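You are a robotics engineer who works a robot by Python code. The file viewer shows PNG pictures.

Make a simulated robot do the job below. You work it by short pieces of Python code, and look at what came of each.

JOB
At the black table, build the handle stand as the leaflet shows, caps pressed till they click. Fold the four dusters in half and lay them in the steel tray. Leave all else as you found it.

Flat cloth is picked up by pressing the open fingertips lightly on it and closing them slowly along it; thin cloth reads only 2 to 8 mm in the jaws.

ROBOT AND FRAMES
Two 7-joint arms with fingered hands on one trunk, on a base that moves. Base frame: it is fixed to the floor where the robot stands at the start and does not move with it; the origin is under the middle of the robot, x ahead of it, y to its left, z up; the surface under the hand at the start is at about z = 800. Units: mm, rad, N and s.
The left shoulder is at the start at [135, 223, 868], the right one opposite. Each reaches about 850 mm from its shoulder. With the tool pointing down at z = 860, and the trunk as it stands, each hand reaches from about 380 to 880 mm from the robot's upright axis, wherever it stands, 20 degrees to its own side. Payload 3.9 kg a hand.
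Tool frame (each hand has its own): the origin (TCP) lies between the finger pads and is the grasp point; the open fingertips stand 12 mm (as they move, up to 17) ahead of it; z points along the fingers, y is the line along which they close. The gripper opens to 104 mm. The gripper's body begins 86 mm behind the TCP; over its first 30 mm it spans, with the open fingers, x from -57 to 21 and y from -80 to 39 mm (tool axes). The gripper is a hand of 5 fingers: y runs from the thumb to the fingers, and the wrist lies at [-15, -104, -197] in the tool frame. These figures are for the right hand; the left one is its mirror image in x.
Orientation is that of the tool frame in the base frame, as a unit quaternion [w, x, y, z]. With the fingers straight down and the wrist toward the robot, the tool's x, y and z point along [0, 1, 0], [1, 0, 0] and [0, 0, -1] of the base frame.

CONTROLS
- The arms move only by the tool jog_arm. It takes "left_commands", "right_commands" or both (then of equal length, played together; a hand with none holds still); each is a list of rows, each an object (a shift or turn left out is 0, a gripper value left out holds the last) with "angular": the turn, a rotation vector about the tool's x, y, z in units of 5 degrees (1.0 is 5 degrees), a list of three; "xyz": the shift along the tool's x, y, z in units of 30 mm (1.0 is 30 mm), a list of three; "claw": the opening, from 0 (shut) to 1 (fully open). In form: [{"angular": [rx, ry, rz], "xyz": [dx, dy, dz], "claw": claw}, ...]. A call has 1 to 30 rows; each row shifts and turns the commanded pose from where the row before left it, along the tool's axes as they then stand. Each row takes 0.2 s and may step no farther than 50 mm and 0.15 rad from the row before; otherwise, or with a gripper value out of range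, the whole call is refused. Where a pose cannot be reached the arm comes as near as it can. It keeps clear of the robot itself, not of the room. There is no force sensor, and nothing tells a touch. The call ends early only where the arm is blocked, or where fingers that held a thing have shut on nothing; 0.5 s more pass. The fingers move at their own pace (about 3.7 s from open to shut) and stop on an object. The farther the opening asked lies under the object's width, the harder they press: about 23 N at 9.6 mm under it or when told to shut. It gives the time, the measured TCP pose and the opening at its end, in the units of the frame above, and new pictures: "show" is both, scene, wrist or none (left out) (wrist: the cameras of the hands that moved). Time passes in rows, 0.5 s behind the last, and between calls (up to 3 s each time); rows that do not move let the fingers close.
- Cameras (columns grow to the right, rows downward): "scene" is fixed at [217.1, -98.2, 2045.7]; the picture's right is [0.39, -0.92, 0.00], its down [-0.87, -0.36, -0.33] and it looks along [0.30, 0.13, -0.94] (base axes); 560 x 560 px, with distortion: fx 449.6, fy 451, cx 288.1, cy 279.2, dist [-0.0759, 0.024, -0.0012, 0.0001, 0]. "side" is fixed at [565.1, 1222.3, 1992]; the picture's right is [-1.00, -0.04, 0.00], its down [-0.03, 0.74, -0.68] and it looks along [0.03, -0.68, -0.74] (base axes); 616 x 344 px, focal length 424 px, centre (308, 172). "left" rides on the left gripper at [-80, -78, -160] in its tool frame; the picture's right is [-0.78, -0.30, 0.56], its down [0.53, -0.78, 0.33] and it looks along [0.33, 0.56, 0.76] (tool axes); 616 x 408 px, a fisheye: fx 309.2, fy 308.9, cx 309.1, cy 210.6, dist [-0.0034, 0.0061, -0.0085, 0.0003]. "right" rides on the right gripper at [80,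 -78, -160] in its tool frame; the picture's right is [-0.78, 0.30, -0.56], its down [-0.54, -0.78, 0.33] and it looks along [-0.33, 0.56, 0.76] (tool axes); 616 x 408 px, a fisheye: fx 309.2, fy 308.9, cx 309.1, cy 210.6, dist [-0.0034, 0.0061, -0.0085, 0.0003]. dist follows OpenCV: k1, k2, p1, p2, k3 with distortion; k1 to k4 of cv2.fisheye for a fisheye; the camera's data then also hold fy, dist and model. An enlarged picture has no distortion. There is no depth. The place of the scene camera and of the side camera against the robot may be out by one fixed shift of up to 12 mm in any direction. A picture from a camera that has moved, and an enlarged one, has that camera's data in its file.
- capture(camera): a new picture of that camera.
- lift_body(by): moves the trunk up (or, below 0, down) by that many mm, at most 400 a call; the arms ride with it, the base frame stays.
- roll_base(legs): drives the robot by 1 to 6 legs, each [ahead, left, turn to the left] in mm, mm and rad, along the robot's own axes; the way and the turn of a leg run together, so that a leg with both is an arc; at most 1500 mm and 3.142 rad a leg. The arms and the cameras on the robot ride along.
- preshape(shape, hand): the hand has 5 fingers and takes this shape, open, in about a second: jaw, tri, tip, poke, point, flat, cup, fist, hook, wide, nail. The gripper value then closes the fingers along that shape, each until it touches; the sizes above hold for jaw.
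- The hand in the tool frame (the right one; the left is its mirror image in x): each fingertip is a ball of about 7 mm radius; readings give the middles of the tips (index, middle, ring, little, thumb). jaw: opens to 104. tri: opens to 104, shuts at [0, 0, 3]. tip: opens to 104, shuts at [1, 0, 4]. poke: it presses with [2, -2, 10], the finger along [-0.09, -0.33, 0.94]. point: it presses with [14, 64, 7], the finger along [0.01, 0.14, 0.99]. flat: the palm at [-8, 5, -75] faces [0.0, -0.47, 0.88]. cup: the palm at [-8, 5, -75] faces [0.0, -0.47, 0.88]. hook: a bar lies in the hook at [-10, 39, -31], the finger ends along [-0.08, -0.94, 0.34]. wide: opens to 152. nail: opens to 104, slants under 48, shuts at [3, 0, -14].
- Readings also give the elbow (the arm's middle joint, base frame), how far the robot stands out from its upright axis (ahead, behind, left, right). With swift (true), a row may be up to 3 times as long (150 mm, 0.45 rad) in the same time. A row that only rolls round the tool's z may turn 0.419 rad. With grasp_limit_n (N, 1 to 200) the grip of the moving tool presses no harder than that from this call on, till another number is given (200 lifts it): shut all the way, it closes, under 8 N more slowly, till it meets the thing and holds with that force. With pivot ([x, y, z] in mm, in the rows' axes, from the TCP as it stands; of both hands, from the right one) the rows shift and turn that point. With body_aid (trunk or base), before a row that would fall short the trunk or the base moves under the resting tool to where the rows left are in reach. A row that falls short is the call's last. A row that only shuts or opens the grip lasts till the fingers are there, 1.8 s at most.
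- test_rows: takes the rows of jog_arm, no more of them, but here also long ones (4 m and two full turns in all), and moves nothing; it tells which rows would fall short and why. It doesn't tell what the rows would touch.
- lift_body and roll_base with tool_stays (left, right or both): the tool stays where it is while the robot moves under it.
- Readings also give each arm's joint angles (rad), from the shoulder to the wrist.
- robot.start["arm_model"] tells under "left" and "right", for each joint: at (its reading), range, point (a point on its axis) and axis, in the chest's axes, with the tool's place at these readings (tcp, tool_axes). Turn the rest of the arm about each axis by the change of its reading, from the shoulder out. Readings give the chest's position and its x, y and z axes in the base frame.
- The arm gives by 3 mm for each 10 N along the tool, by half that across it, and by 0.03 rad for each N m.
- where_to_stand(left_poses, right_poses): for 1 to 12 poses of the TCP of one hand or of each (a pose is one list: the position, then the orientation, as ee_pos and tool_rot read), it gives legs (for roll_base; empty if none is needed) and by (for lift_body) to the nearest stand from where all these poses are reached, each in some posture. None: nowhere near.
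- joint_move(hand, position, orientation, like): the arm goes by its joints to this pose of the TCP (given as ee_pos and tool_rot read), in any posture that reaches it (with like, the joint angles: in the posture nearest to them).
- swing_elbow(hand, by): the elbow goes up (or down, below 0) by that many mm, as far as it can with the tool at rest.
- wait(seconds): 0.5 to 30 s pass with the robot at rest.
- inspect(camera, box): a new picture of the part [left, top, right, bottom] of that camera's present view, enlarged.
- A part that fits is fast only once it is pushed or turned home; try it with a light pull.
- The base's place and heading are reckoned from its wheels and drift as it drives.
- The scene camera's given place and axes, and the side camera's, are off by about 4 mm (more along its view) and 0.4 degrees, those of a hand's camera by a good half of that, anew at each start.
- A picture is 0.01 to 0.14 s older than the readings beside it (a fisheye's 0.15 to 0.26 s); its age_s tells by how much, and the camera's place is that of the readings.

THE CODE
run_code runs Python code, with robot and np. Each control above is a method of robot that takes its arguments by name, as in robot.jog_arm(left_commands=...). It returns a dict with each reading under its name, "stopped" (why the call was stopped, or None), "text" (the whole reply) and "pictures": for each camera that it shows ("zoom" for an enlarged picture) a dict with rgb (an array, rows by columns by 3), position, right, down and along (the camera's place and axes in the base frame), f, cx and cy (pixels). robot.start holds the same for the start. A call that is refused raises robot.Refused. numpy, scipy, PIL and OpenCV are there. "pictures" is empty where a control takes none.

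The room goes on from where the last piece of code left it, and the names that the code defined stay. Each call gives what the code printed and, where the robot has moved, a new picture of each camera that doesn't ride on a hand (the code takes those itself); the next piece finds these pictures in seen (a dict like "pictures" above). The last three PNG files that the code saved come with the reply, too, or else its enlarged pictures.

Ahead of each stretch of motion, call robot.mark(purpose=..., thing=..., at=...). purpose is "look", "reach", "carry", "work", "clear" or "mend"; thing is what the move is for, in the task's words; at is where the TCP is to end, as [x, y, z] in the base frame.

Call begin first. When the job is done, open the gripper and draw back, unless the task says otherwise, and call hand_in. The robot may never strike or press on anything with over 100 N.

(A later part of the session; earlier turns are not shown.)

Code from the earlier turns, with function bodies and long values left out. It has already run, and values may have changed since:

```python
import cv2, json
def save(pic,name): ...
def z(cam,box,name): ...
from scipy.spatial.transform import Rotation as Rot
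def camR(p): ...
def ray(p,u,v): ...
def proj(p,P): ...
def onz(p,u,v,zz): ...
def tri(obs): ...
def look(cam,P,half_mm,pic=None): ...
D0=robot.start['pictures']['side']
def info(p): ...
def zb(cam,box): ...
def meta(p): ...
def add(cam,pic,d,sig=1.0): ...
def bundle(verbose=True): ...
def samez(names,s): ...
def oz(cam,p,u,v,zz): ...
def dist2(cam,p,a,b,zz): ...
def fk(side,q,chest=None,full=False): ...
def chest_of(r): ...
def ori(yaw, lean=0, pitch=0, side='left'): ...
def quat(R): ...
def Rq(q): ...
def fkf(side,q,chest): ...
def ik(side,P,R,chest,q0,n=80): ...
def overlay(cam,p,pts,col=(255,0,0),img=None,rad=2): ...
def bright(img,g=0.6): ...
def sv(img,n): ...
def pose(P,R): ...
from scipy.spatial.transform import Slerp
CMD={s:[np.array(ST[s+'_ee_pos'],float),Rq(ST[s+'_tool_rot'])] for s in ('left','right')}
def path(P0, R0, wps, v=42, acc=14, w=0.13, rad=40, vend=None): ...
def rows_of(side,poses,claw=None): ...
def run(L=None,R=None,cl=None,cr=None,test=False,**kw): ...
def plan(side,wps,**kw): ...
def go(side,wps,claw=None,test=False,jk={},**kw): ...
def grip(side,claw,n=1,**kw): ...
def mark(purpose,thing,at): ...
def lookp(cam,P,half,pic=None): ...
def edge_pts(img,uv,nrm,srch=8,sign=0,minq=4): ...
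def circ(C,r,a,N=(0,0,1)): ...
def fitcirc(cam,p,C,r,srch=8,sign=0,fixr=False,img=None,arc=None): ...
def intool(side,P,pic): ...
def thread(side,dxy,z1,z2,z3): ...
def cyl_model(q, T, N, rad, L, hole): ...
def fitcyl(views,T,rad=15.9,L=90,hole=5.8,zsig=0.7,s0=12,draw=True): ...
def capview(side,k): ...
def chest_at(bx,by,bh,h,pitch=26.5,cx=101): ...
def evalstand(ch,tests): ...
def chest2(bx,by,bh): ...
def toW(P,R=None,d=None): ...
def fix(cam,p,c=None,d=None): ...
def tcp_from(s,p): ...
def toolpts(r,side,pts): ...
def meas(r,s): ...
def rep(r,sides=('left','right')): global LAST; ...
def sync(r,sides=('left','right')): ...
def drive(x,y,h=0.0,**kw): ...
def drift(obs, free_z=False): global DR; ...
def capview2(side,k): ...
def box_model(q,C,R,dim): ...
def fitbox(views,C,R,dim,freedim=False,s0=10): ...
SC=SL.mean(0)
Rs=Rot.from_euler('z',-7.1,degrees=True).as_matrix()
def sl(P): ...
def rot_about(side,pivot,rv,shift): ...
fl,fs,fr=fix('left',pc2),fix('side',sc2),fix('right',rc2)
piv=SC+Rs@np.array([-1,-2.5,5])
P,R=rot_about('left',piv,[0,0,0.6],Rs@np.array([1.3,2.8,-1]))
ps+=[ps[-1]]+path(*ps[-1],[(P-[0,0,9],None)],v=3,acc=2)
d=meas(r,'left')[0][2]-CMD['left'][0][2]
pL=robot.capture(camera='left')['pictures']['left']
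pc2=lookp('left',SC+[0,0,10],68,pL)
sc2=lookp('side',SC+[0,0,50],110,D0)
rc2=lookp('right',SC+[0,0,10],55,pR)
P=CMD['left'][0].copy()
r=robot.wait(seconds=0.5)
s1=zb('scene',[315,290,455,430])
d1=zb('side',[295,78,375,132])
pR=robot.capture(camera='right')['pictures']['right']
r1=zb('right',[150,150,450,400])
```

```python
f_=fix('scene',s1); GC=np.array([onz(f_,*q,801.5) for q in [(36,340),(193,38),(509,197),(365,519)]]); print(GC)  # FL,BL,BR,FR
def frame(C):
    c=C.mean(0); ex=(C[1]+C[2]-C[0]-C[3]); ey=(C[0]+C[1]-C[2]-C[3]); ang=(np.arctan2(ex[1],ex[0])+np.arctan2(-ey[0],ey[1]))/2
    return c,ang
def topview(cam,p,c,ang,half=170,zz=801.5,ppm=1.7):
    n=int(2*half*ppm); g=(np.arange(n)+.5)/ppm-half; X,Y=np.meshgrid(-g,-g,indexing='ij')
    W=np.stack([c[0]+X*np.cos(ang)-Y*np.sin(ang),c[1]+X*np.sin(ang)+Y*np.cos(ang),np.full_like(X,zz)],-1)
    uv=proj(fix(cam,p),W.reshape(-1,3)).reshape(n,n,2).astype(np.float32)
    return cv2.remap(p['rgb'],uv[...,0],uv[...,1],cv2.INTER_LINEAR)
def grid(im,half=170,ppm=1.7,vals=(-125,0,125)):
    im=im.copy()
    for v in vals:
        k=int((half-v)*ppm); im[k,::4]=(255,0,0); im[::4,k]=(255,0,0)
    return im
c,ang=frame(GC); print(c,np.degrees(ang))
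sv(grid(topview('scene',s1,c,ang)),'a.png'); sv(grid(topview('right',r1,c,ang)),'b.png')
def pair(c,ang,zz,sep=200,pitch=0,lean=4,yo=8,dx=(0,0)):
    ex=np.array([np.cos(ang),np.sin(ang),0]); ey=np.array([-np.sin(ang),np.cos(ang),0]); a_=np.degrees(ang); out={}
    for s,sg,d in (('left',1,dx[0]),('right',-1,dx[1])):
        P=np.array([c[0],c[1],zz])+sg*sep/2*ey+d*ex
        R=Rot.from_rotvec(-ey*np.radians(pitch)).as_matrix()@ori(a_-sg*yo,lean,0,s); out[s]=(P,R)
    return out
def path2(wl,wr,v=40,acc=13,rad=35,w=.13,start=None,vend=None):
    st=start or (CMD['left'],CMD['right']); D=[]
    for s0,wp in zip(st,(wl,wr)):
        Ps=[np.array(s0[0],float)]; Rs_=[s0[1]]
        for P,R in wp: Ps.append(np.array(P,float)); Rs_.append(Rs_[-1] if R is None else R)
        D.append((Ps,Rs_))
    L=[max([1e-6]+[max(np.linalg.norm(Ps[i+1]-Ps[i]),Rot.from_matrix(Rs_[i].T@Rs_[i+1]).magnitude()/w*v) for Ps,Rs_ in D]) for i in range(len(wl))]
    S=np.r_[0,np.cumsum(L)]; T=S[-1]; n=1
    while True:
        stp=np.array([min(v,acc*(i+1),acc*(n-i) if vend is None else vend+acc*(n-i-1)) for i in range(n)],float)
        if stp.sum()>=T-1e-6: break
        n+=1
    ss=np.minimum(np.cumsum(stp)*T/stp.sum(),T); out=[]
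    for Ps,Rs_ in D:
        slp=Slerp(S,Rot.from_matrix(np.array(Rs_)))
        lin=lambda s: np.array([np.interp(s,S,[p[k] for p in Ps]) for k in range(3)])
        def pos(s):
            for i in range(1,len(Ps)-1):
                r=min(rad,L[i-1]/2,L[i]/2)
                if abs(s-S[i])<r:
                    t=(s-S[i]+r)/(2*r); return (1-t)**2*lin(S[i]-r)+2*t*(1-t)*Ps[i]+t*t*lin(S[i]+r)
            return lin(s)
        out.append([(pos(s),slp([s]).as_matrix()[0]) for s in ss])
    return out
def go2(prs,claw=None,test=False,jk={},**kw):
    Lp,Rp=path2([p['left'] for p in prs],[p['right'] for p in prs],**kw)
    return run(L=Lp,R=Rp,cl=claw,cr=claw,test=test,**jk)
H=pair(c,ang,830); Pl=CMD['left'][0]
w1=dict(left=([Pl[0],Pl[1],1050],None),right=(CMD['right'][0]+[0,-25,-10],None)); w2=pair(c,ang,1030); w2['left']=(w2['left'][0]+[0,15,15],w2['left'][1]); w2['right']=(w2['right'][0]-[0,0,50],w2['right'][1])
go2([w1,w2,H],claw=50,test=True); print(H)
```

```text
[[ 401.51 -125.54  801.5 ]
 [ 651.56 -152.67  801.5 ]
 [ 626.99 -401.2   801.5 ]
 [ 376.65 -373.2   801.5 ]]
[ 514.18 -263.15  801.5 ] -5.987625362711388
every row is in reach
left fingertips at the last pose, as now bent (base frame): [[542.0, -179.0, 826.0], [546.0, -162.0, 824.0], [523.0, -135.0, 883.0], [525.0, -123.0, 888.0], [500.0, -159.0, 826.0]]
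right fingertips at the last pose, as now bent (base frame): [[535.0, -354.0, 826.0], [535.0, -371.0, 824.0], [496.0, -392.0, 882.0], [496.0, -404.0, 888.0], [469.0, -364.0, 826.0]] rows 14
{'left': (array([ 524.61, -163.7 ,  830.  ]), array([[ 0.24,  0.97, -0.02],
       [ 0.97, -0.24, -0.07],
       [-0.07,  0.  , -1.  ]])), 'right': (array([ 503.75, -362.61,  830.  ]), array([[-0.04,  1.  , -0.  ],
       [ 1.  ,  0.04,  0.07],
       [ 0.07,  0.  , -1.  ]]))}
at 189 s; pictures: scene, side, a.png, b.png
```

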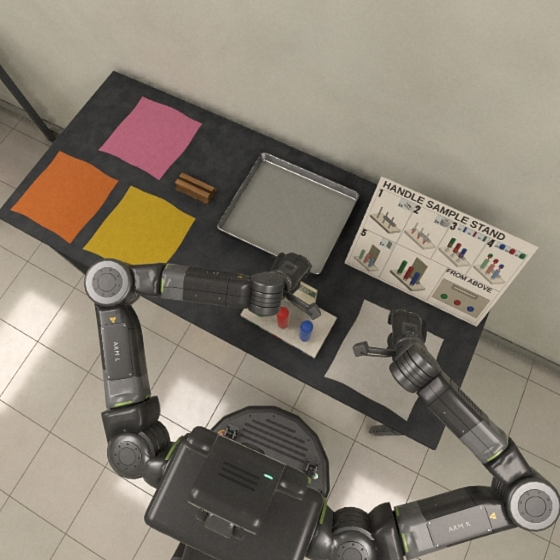

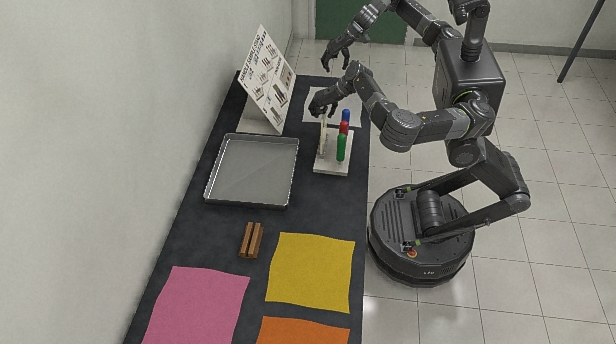

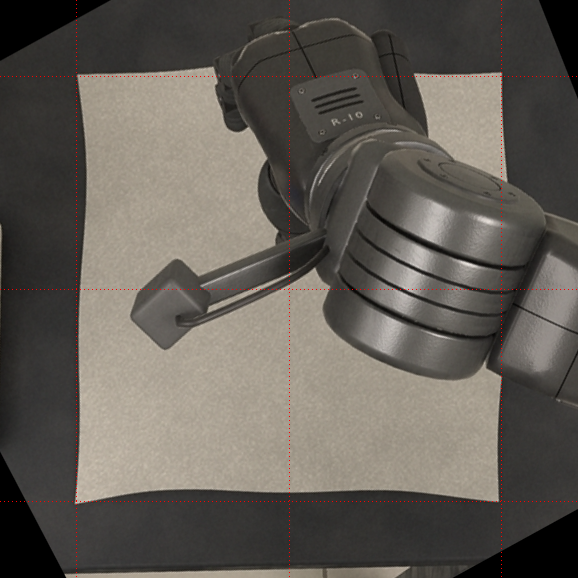

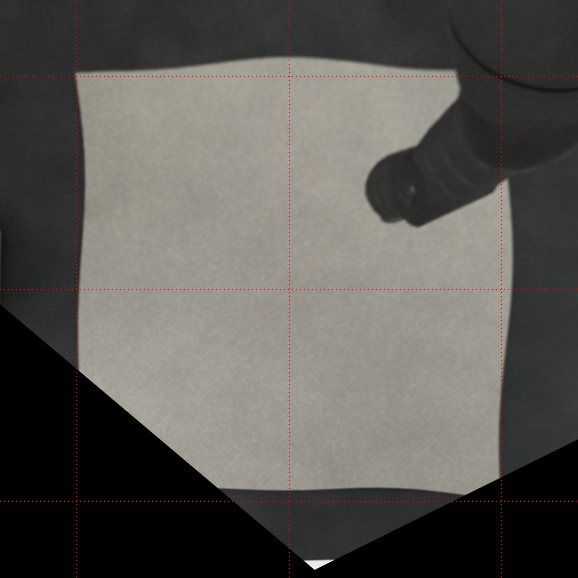

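```python
ex=np.array([np.cos(ang),np.sin(ang),0]); ey=np.array([-np.sin(ang),np.cos(ang),0])
cg_=c+2*ex-4*ey
H=pair(cg_,ang,824,pitch=1.5); w2=pair(cg_,ang,1030,pitch=1.5); w2['left']=(w2['left'][0]+[0,12,15],w2['left'][1]); w2['right']=(w2['right'][0]-[0,0,50],w2['right'][1])
mark('reach','grey duster',H['left'][0]-[0,0,13])
r=go2([w1,w2,H],claw=50,v=36,acc=11,rad=25)
r=robot.wait(seconds=0.5); rep(r); print(r['left_fingertips'],r['right_fingertips'])
def both(n='a.png'):
    global pL,pR
    pL=robot.capture(camera='left')['pictures']['left']; pR=robot.capture(camera='right')['pictures']['right']
    sv(np.vstack([bright(pL['rgb'],.8),bright(pR['rgb'],.8)]),n)
both()
d1=zb('side',[280,50,400,140]); sv(overlay('side',d1,np.vstack([toolpts(r,s,r[s+'_fingertips']) for s in ('left','right')]),img=bright(d1['rgb'],.8),rad=1.5),'b.png')
```

```text
t 193.2 stopped None chest [44.7, -60.1, 1114.0] base [47.1, -61.3, 0.018]
left [ 525.85 -168.84  823.71] meas-cmd [-0.34 -0.96 -0.29] [ 0.04 -0.12  0.05] open 48.2 q [1.719, 0.052, -1.923, 1.669, 0.859, -1.105, 1.669] elb [407.0, 170.0, 1121.0]
right [ 505.82 -367.11  823.21] meas-cmd [ 0.5  -0.32 -0.79] [-0.01  0.03  0.19] open 49.2 q [1.576, 1.36, -1.799, 2.122, -2.316, 0.84, -2.077] elb [179.0, -595.0, 1098.0]
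t 193.7 stopped None chest [44.7, -60.1, 1114.0] base [47.1, -61.3, 0.018]
left [ 525.75 -168.84  823.71] meas-cmd [-0.44 -0.96 -0.29] [ 0.04 -0.12  0.05] open 48.2 q [1.719, 0.052, -1.923, 1.669, 0.859, -1.105, 1.669] elb [407.0, 170.0, 1121.0]
right [ 505.82 -367.11  823.21] meas-cmd [ 0.5  -0.32 -0.79] [-0.01  0.03  0.19] open 49.2 q [1.576, 1.36, -1.799, 2.122, -2.318, 0.84, -2.077] elb [179.0, -595.0, 1098.0]
[[-8.8, 32.0, 3.8], [9.1, 31.6, 4.2], [25.2, -6.7, -56.6], [37.4, -7.8, -62.0], [-0.1, -33.1, 3.2]] [[7.8, 33.5, 3.5], [-9.3, 32.8, 3.7], [-24.3, -6.4, -54.6], [-36.0, -7.8, -62.3], [-0.2, -32.4, 2.9]]
at 194 s; pictures: scene, side, a.png, b.png
```

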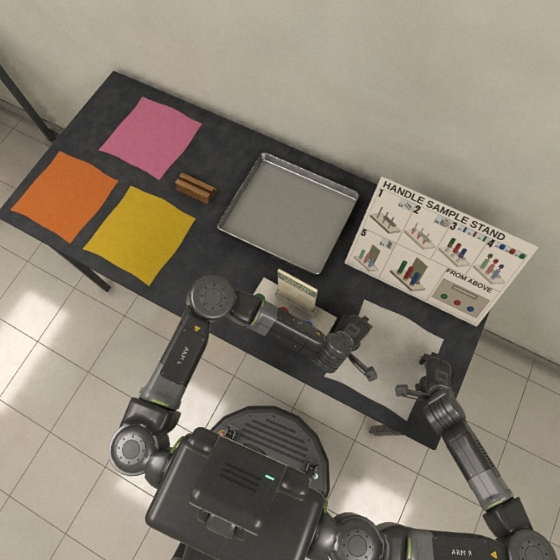

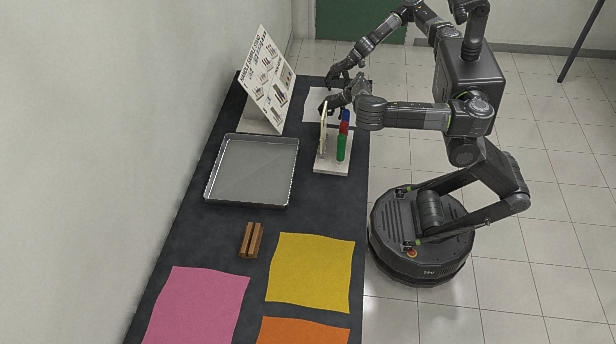

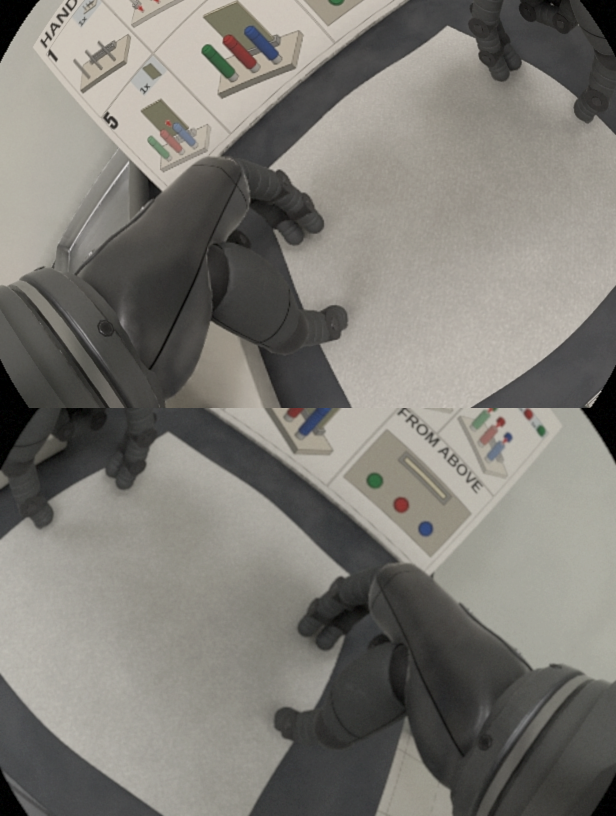

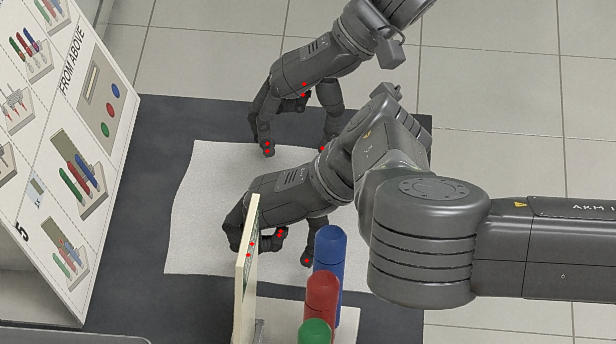

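```python
r=go2([pair(cg_,ang,811,pitch=1.5)],v=5,acc=3)
r=robot.wait(seconds=0.5); rep(r); print(r['left_fingertips'],r['right_fingertips'])
both()
```

```text
t 194.7 stopped None chest [43.5, -59.6, 1114.2] base [47.1, -61.3, 0.018]
left [ 525.75 -168.44  813.81] meas-cmd [-0.43 -0.56  2.81] [ 0.04 -0.12  0.05] open 48.5 q [1.695, 0.051, -1.932, 1.655, 0.838, -1.096, 1.672] elb [407.0, 169.0, 1114.0]
right [ 505.32 -366.81  814.21] meas-cmd [-0.   -0.02  3.21] [-0.01  0.03  0.19] open 49.5 q [1.552, 1.351, -1.806, 2.11, -2.347, 0.82, -2.056] elb [181.0, -594.0, 1096.0]
t 195.2 stopped None chest [43.4, -59.5, 1114.0] base [47.1, -61.3, 0.018]
left [ 525.75 -168.64  813.61] meas-cmd [-0.44 -0.76  2.61] [-0.01  0.13  0.04] open 48.8 q [1.695, 0.049, -1.93, 1.653, 0.843, -1.094, 1.669] elb [407.0, 169.0, 1114.0]
right [ 505.32 -366.81  813.81] meas-cmd [-0.   -0.02  2.81] [-0.01  0.19  0.2 ] open 50.2 q [1.553, 1.349, -1.806, 2.108, -2.342, 0.822, -2.059] elb [182.0, -594.0, 1096.0]
[[-8.8, 32.0, 3.8], [9.1, 31.6, 4.2], [25.2, -6.7, -56.6], [37.4, -7.8, -62.0], [-0.1, -33.1, 3.2]] [[7.8, 33.5, 3.5], [-9.3, 32.8, 3.7], [-24.3, -6.4, -54.6], [-36.0, -7.8, -62.3], [-0.2, -32.4, 2.9]]
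at 195 s; pictures: scene, side, a.png
```

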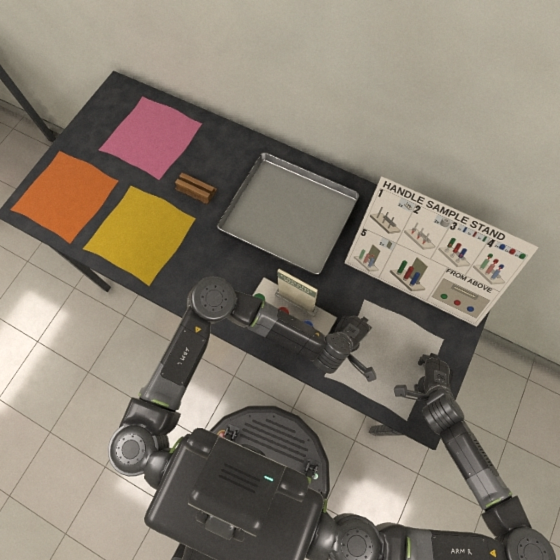

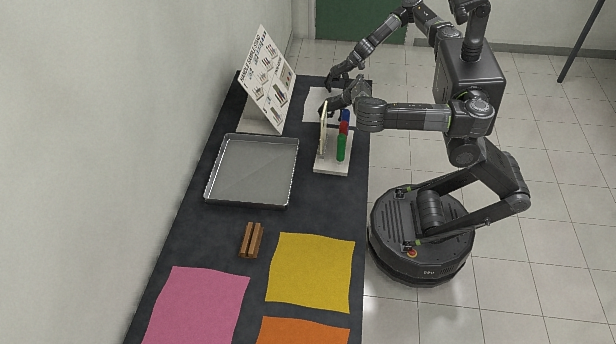

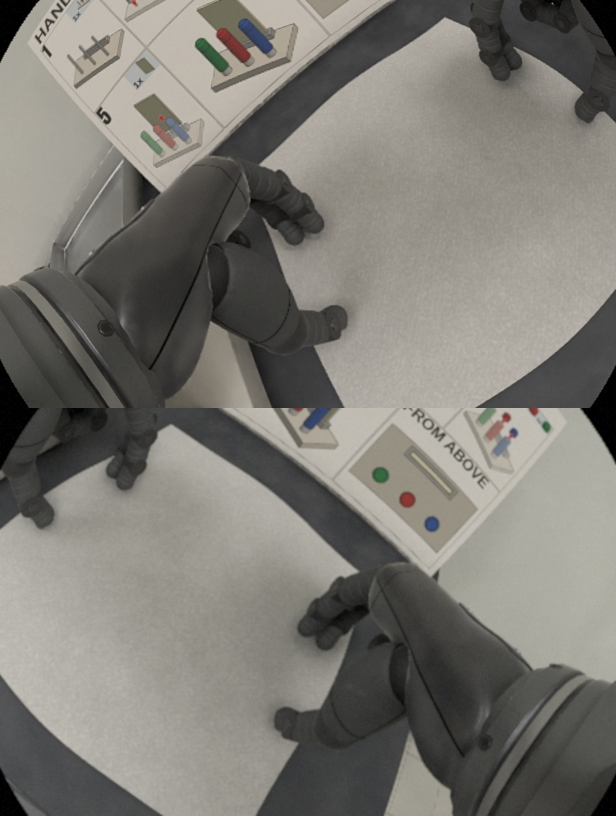

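```python
def pinch(prs,w0=50):
    cl=list(np.linspace(w0,0,14)[1:])+[0,0,0]
    return run(L=[prs['left']]*len(cl),R=[prs['right']]*len(cl),cl=cl,cr=cl,grasp_limit_n=200)
mark('work','grey duster',H['left'][0]-[0,0,11])
r=pinch(pair(cg_,ang,811.8,pitch=1.5)); print(r['left_fingertips'],r['right_fingertips'])
both()
d1=zb('side',[280,50,400,140]); sv(bright(d1['rgb'],.8),'b.png')
s1=zb('scene',[315,290,455,430]); sv(s1['rgb'],'c.png')
```

```text
t 202.1 stopped None chest [43.7, -59.8, 1114.0] base [47.1, -61.3, 0.018]
left [ 525.25 -168.74  812.61] meas-cmd [-0.94 -0.86  0.81] [ 0.04 -0.12  0.05] open 0.0 q [1.695, 0.049, -1.934, 1.656, 0.834, -1.098, 1.676] elb [407.0, 169.0, 1113.0]
right [ 505.22 -367.41  813.01] meas-cmd [-0.1  -0.62  1.21] [-0.01 -0.13  0.19] open 5.6 q [1.548, 1.353, -1.806, 2.11, -2.354, 0.819, -2.053] elb [181.0, -594.0, 1096.0]
[[-9.1, 3.0, 3.4], [8.9, -1.3, 2.6], [25.0, -6.5, -64.7], [37.2, -5.3, -70.2], [-1.0, -1.0, 2.8]] [[10.1, 11.3, 3.8], [-8.1, 7.7, 2.3], [-24.7, -5.4, -66.5], [-36.5, -4.8, -69.4], [4.0, -1.6, 0.5]]
at 202 s; pictures: scene, side, a.png, b.png, c.png
```

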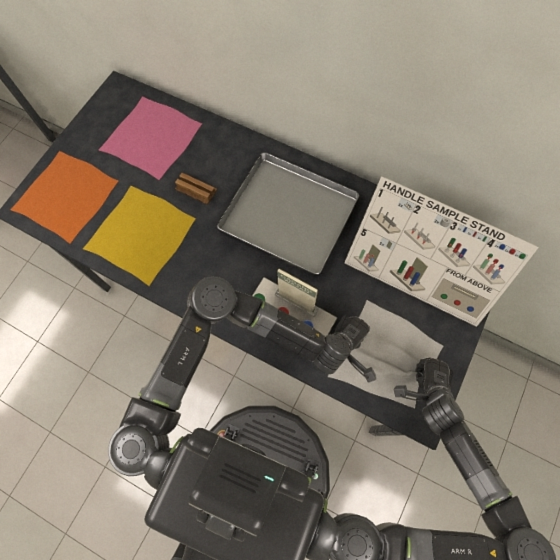

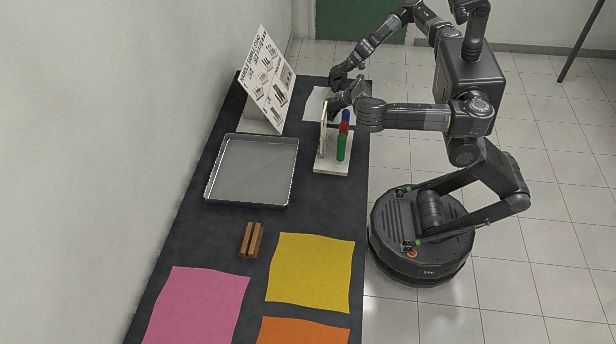

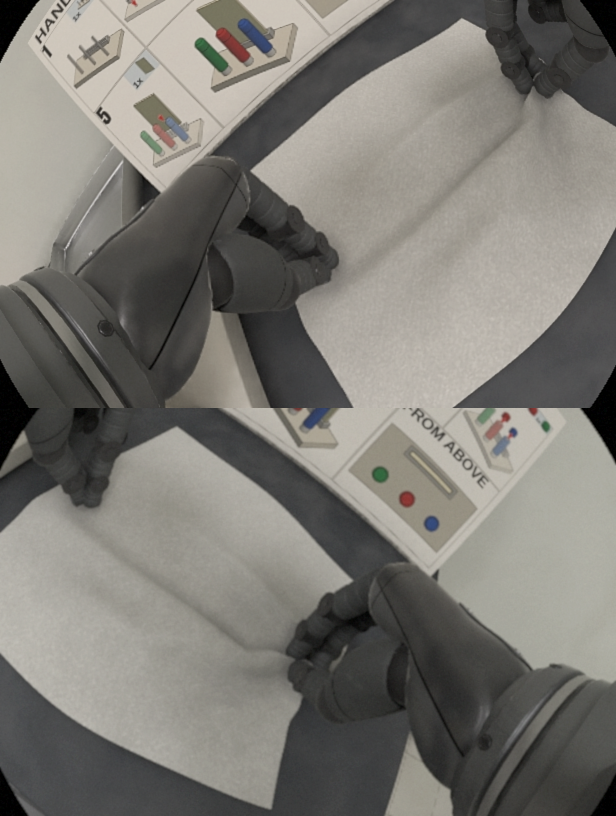

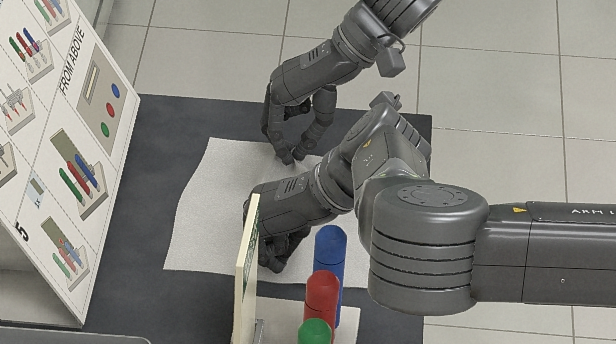

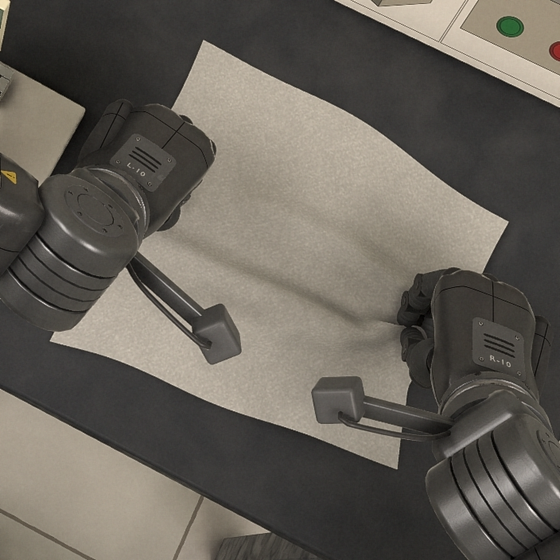

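```python
sv(grid(topview('scene',s1,c,ang)),'a.png')
p=lookp('right',CMD['right'][0],45,pR); sv(bright(p['rgb'],.8),'b.png')
p=lookp('left',CMD['right'][0],50,pL); sv(bright(p['rgb'],.8),'c.png')
f_=fix('scene',s1); G2=np.array([onz(f_,*q,801.5) for q in [(51,343),(203,41),(508,222),(398,469)]]); print((G2-c)@np.array([ex,ey]).T)
for s in ('left','right'): print(s,(toolpts(r,s,r[s+'_fingertips'])-c)@np.array([ex,ey,[0,0,1]]).T)
```

```text
[[-123.2   115.01]
 [ 126.57  116.74]
 [ 109.42 -131.74]
 [ -84.65 -130.39]]
left [[  2.92  85.41   8.39]
 [  1.17 103.85   7.9 ]
 [ -2.98 125.06  73.84]
 [ -0.19 137.32  78.57]
 [  0.08  94.01   8.35]]
right [[  11.76  -92.78    8.7 ]
 [  10.79 -111.36    8.9 ]
 [  -1.05 -134.38   76.06]
 [   1.19 -146.15   78.19]
 [  -0.19 -100.87   11.23]]
at 202 s; pictures: a.png, b.png, c.png
```

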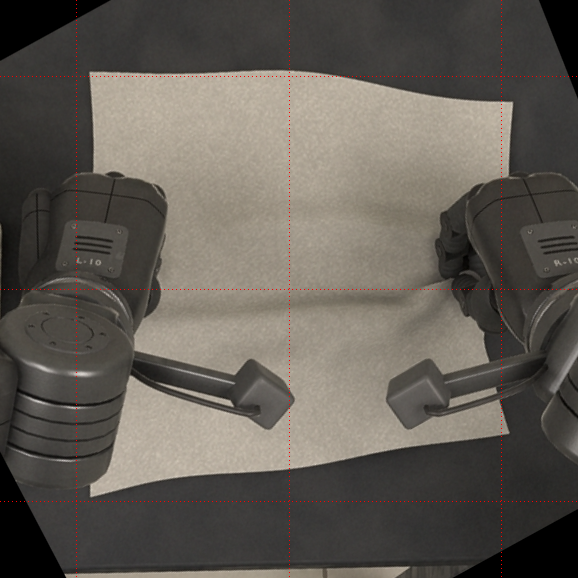

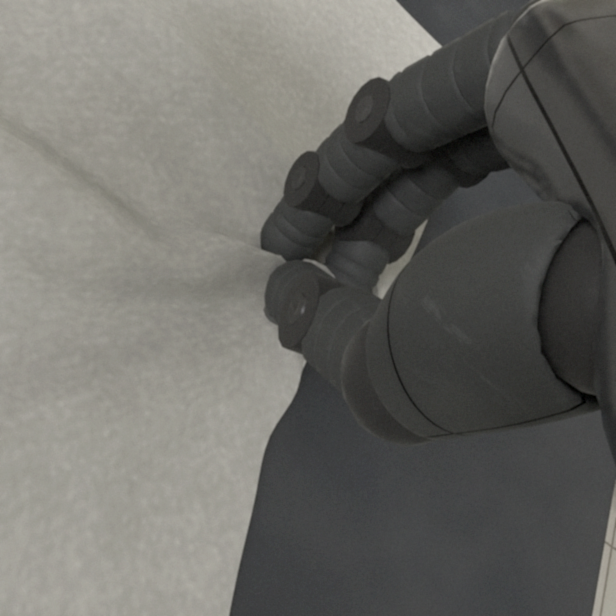

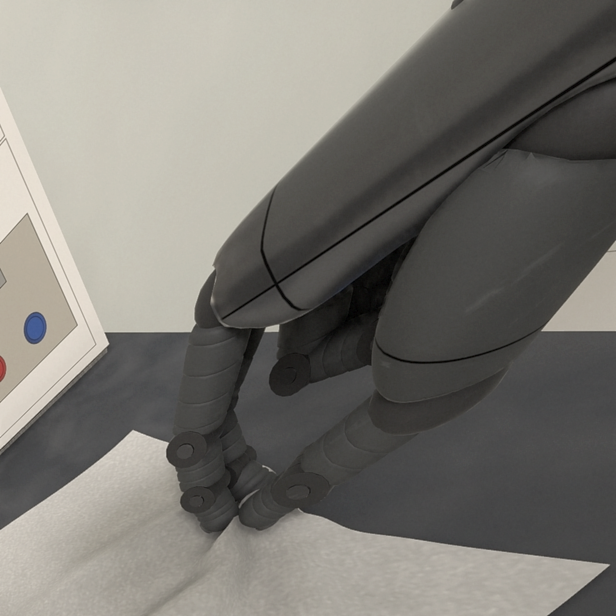

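```python
Pn=c+0*ex+89*ey; Rn=pair(cg_,ang,811,pitch=1.5,lean=2)['left'][1]
mark('mend','grey duster',[Pn[0],Pn[1],812])
r=go('left',[([Pn[0],Pn[1],828],Rn)],v=10,acc=6)
r=robot.preshape(shape='jaw',hand='left'); print(r['left_fingertips'])
ps=plan('left',[([Pn[0],Pn[1],822],None)],v=1.2,acc=1.2); ps+=path(*ps[-1],[([Pn[0],Pn[1],810.5],None)],v=4,acc=3)
r=run(L=ps,cl=66); print(r['left_fingertips'])
r=robot.wait(seconds=0.5); rep(r,['left']); print(r['left_fingertips'])
both()
```

```text
t 203.2 stopped None chest [44.1, -59.9, 1114.0] base [47.1, -61.3, 0.018]
left [ 522.84 -174.74  827.91] meas-cmd [-0.63 -0.1  -0.09] [-0.15 -0.02 -0.14] open 0.0 q [1.724, 0.019, -1.911, 1.651, 0.881, -1.143, 1.646] elb [407.0, 159.0, 1123.0]
[[-6.9, 55.9, 3.7], [10.9, 54.1, 5.9], [27.9, 53.8, 1.1], [43.2, 45.9, -13.7], [0.4, -59.2, 1.7]]
t 206.6 stopped None chest [43.6, -59.9, 1114.2] base [47.1, -61.3, 0.018]
left [ 523.03 -175.64  813.61] meas-cmd [-0.43 -1.    3.11] [-0.13  0.14 -0.14] open 67.3 q [1.705, 0.009, -1.937, 1.63, 0.862, -1.122, 1.663] elb [407.0, 155.0, 1117.0]
[[-6.1, 40.2, 4.1], [10.3, 39.7, 3.8], [26.9, 41.1, 0.0], [42.1, 38.5, -11.4], [-0.1, -39.7, 2.8]]
t 207.1 stopped None chest [43.6, -60.0, 1114.1] base [47.1, -61.3, 0.018]
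left [ 523.43 -175.74  813.21] meas-cmd [-0.03 -1.1   2.71] [-0.02  0.37 -0.15] open 66.7 q [1.705, 0.007, -1.937, 1.627, 0.866, -1.121, 1.658] elb [407.0, 155.0, 1117.0]
[[-6.1, 40.2, 4.1], [10.3, 39.7, 3.8], [26.9, 41.1, 0.0], [42.1, 38.5, -11.4], [-0.3, -41.1, 3.8]]
at 207 s; pictures: scene, side, a.png
```

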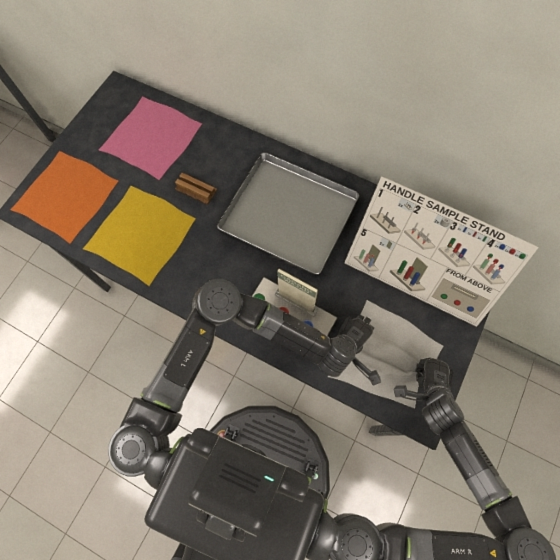

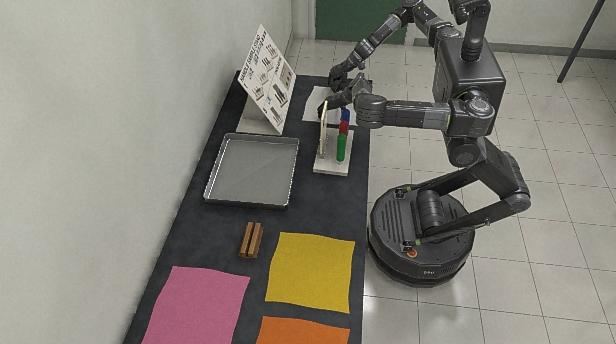

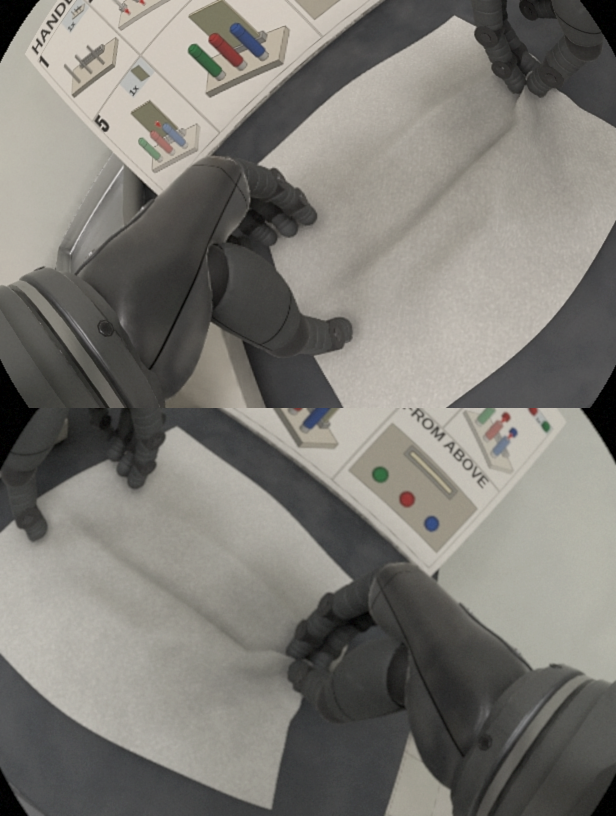

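```python
cl=list(np.linspace(66,38,8)[1:])
r=run(L=[tuple(CMD['left'])]*len(cl),cl=cl); print(r['left_fingertips'])
both()
s1=zb('scene',[315,290,455,430]); sv(grid(topview('scene',s1,c,ang)),'b.png')
```

```text
t 209.6 stopped None chest [43.6, -60.0, 1114.1] base [47.2, -61.3, 0.018]
left [ 522.93 -175.64  812.41] meas-cmd [-0.53 -1.    1.91] [-0.08 -0.11 -0.14] open 32.3 q [1.703, 0.009, -1.939, 1.632, 0.853, -1.122, 1.669] elb [407.0, 155.0, 1116.0]
[[-5.6, 20.8, 4.5], [10.5, 25.9, 2.7], [28.3, 20.4, 0.0], [43.1, 21.7, -12.5], [0.0, -18.0, 1.8]]
at 210 s; pictures: scene, side, a.png, b.png
```

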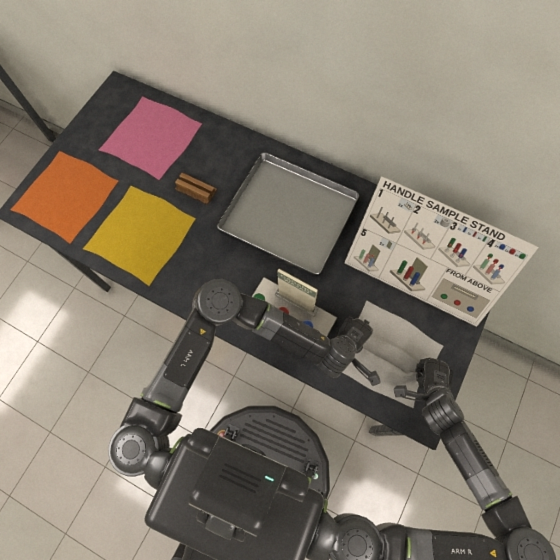

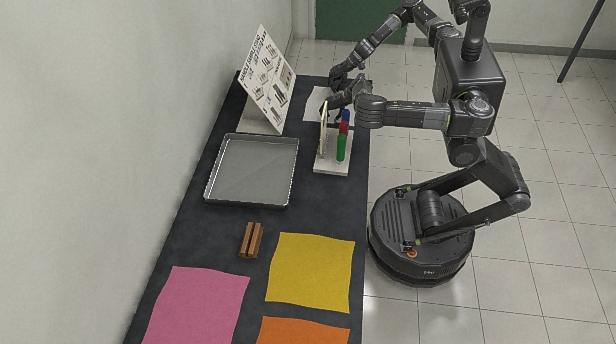

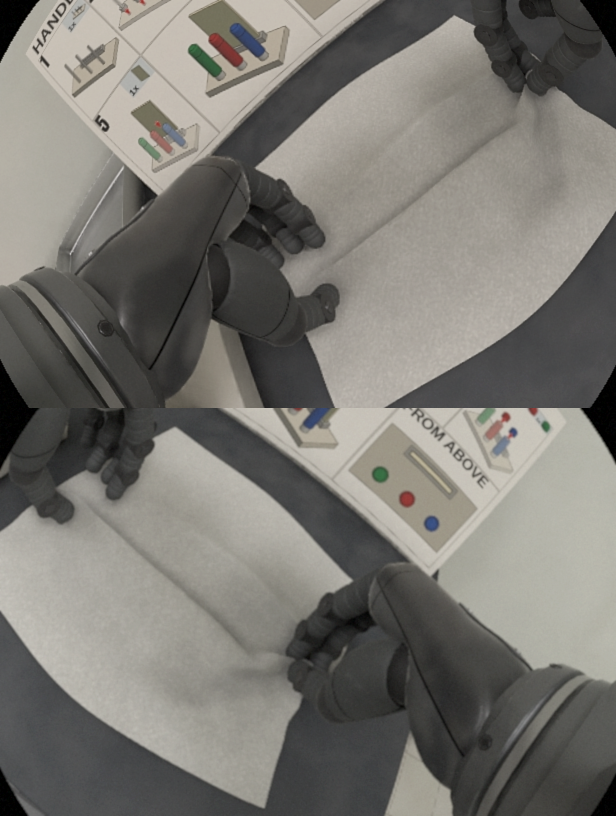

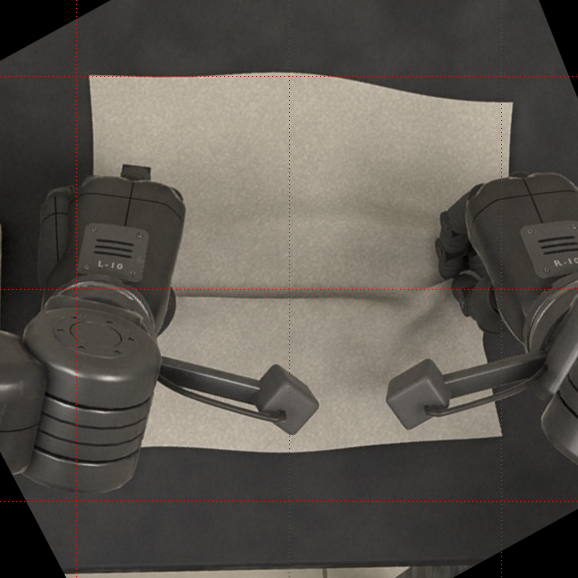

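```python
P0,R0_=CMD['left']; ytool=R0_[:,1].copy(); ytool[2]=0; ytool/=np.linalg.norm(ytool); axp=np.cross([0,0,1],ytool)
def tilt(R,deg): return Rot.from_rotvec(-axp*np.radians(deg)).as_matrix()@R
thumb=P0+R0_@np.array([0,-19,3]); 
def at_thumb(R,half,dz=0): return (thumb-R@np.array([0,-half,3])+[0,0,dz],R)
ps=[at_thumb(tilt(R0_,2.5),19,.5),at_thumb(tilt(R0_,5),19,1)]+[at_thumb(tilt(R0_,5),h,1) for h in (22,25,28,31)]+[at_thumb(tilt(R0_,a_),31,dz) for a_,dz in ((2,.6),(-1,.3),(-2.5,0))]
cl=[38,38,41.5,45,48,48,48,48,48]
r=run(L=ps,cl=cl); r=robot.wait(seconds=0.5); rep(r,['left']); print(r['left_fingertips'])
print((toolpts(r,'left',r['left_fingertips'])-c)@np.array([ex,ey,[0,0,1]]).T)
both()
s1=zb('scene',[315,290,455,430]); sv(grid(topview('scene',s1,c,ang)),'b.png')
p=lookp('right',CMD['left'][0],70,pR); sv(bright(p['rgb'],.8),'c.png')
```

```text
t 212.0 stopped None chest [43.5, -59.9, 1114.5] base [47.1, -61.3, 0.018]
left [ 537.03 -178.56  812.91] meas-cmd [ 1.8  -0.99  3.45] [-0.03 -0.57  0.08] open 46.9 q [1.703, -0.01, -1.934, 1.548, 0.929, -1.087, 1.588] elb [407.0, 150.0, 1117.0]
t 212.8 stopped None chest [43.9, -60.1, 1114.5] base [47.2, -61.4, 0.018]
left [ 537.83 -178.96  813.41] meas-cmd [ 2.59 -1.39  3.95] [-0.15 -0.81 -0.01] open 35.0 q [1.705, -0.01, -1.934, 1.548, 0.925, -1.087, 1.588] elb [407.0, 149.0, 1117.0]
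[[-6.2, 21.8, 3.0], [11.1, 29.1, 4.1], [27.5, 17.9, -0.3], [42.6, 20.0, -12.6], [-0.7, -22.4, 1.9]]
[[ 35.44  76.93   9.02]
 [ 45.07  93.01   7.38]
 [ 36.29 110.93  11.31]
 [ 40.57 125.95  23.14]
 [ -7.55  88.57  10.11]]
at 213 s; pictures: scene, side, a.png, b.png, c.png
```

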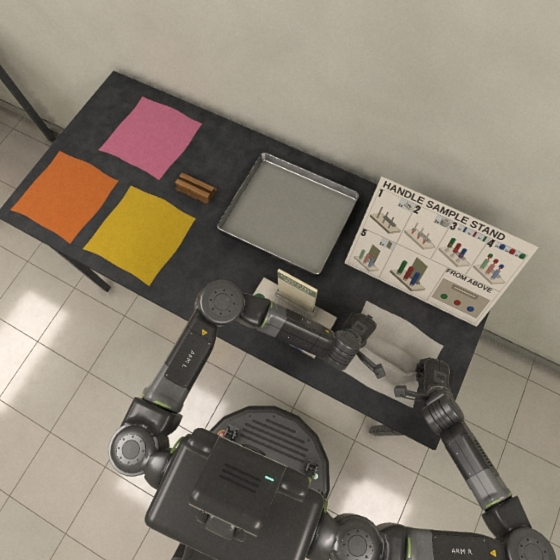

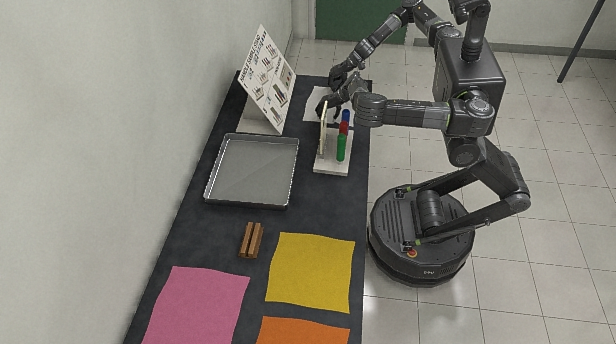

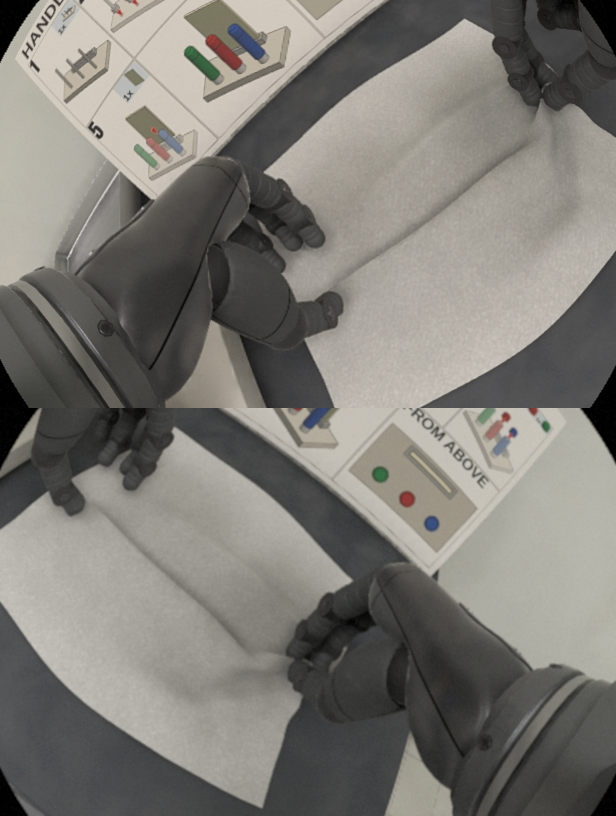

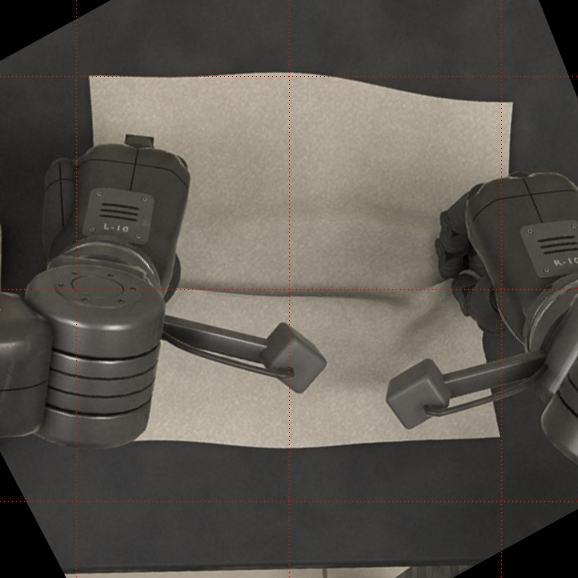

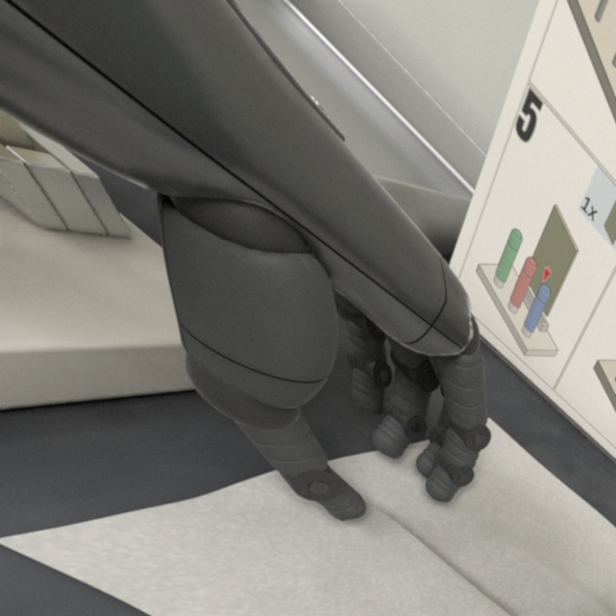

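```python
P1,R1=CMD['left']; R2=tilt(R1,2.0)
cl=list(np.linspace(40,0,11)[1:])+[0,0]
ps=[(P1+ytool*min(i+1,10)*1.0+[0,0,min(i+1,2)*.6],tilt(R1,min(i+1,2)*1.0)) for i in range(len(cl))]
r=run(L=ps,cl=cl); r=robot.wait(seconds=0.5); rep(r,['left']); print(r['left_fingertips'])
print((toolpts(r,'left',r['left_fingertips'])-c)@np.array([ex,ey,[0,0,1]]).T)
both()
s1=zb('scene',[315,290,455,430]); sv(grid(topview('scene',s1,c,ang)),'b.png')
p=lookp('right',CMD['left'][0],70,pR); sv(bright(p['rgb'],.8),'c.png')
```

```text
t 217.9 stopped None chest [43.5, -60.1, 1114.5] base [47.1, -61.3, 0.018]
left [ 545.23 -180.48  813.61] meas-cmd [ 0.29 -0.49  2.95] [ 0.02 -0.14 -0.15] open 0.0 q [1.698, -0.012, -1.934, 1.532, 0.899, -1.079, 1.588] elb [407.0, 149.0, 1115.0]
t 218.4 stopped None chest [43.8, -60.3, 1114.5] base [47.2, -61.4, 0.018]
left [ 545.63 -181.18  813.01] meas-cmd [ 0.69 -1.19  2.35] [ 0.07 -0.39 -0.21] open 0.0 q [1.696, -0.014, -1.936, 1.531, 0.894, -1.079, 1.592] elb [407.0, 148.0, 1114.0]
[[-8.1, 1.2, 3.6], [11.5, 4.7, 4.4], [27.9, -0.7, 0.0], [42.9, 2.2, -11.7], [1.5, 7.0, 1.0]]
[[ 22.82  76.51   8.17]
 [ 29.11  95.38   6.9 ]
 [ 26.04 112.51  10.7 ]
 [ 30.83 127.3   22.03]
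 [ 29.89  85.26  10.63]]
at 222 s; pictures: scene, side, a.png, b.png, c.png
```

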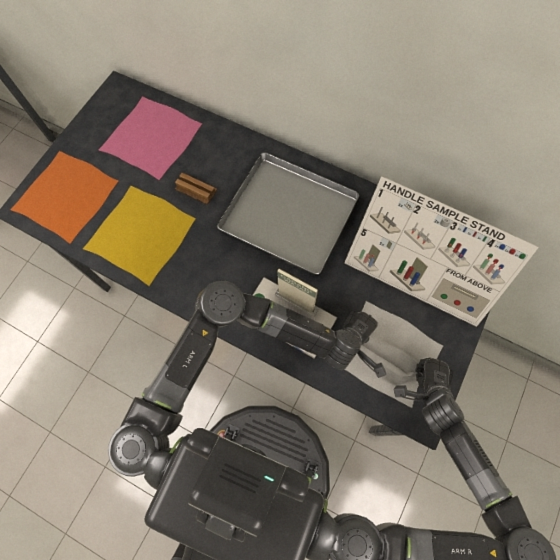

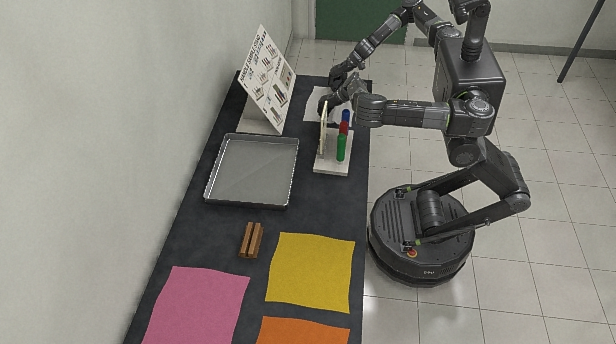

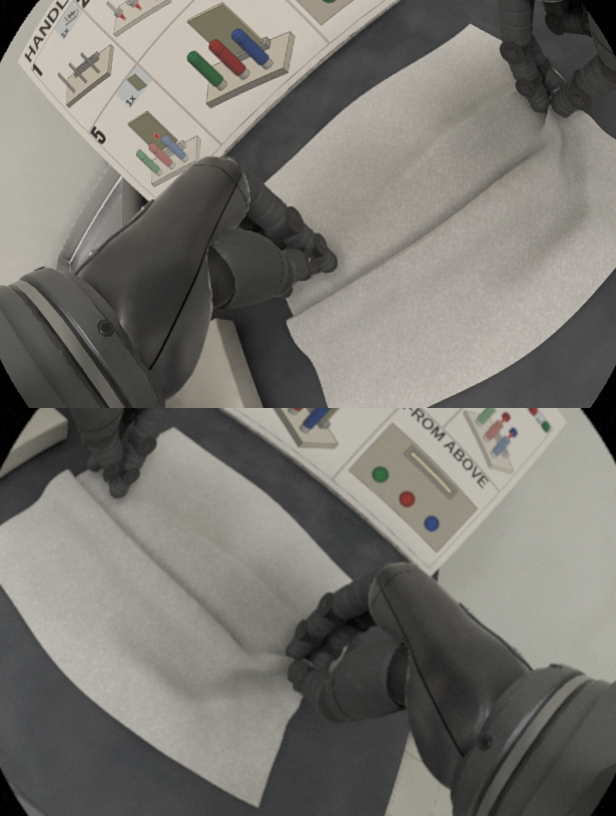

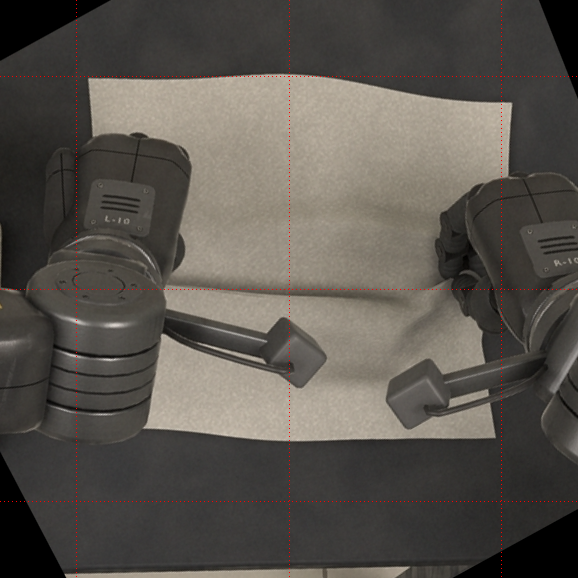

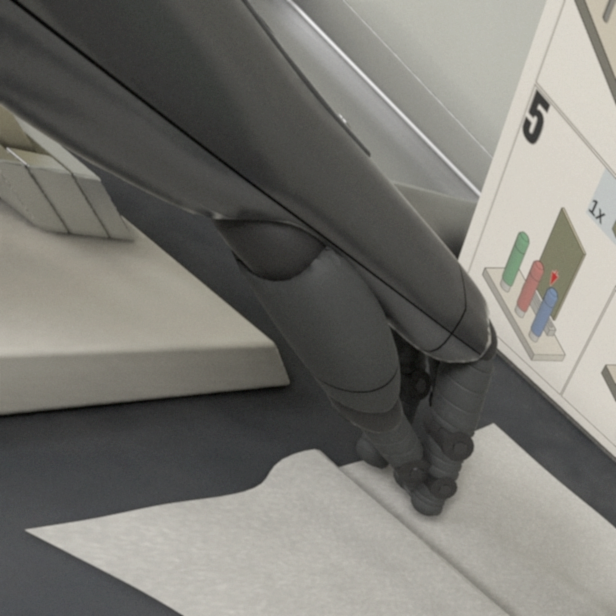

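```python
tp=toolpts(r,'left',r['left_fingertips'])
p=lookp('right',tp[0]+[-8,0,0],28,pR); sv(overlay('right',p,tp,img=bright(p['rgb'],.55)),'a.png')
p=lookp('left',tp[0]+[-15,10,0],42,pL); sv(overlay('left',p,tp,img=bright(p['rgb'],.6)),'b.png')
tr=toolpts(r,'right',r['right_fingertips'])
p=lookp('left',tr[0]+[-8,0,0],30,pL); sv(overlay('left',p,tr,img=bright(p['rgb'],.55)),'c.png'); print(r['right_opening'],r['right_fingertips'])
```

```text
5.6 [[10.1, 11.3, 3.8], [-8.0, 5.6, 1.8], [-24.7, -5.4, -66.5], [-36.5, -4.8, -69.4], [4.0, -1.6, 0.5]]
at 225 s; pictures: a.png, b.png, c.png
```

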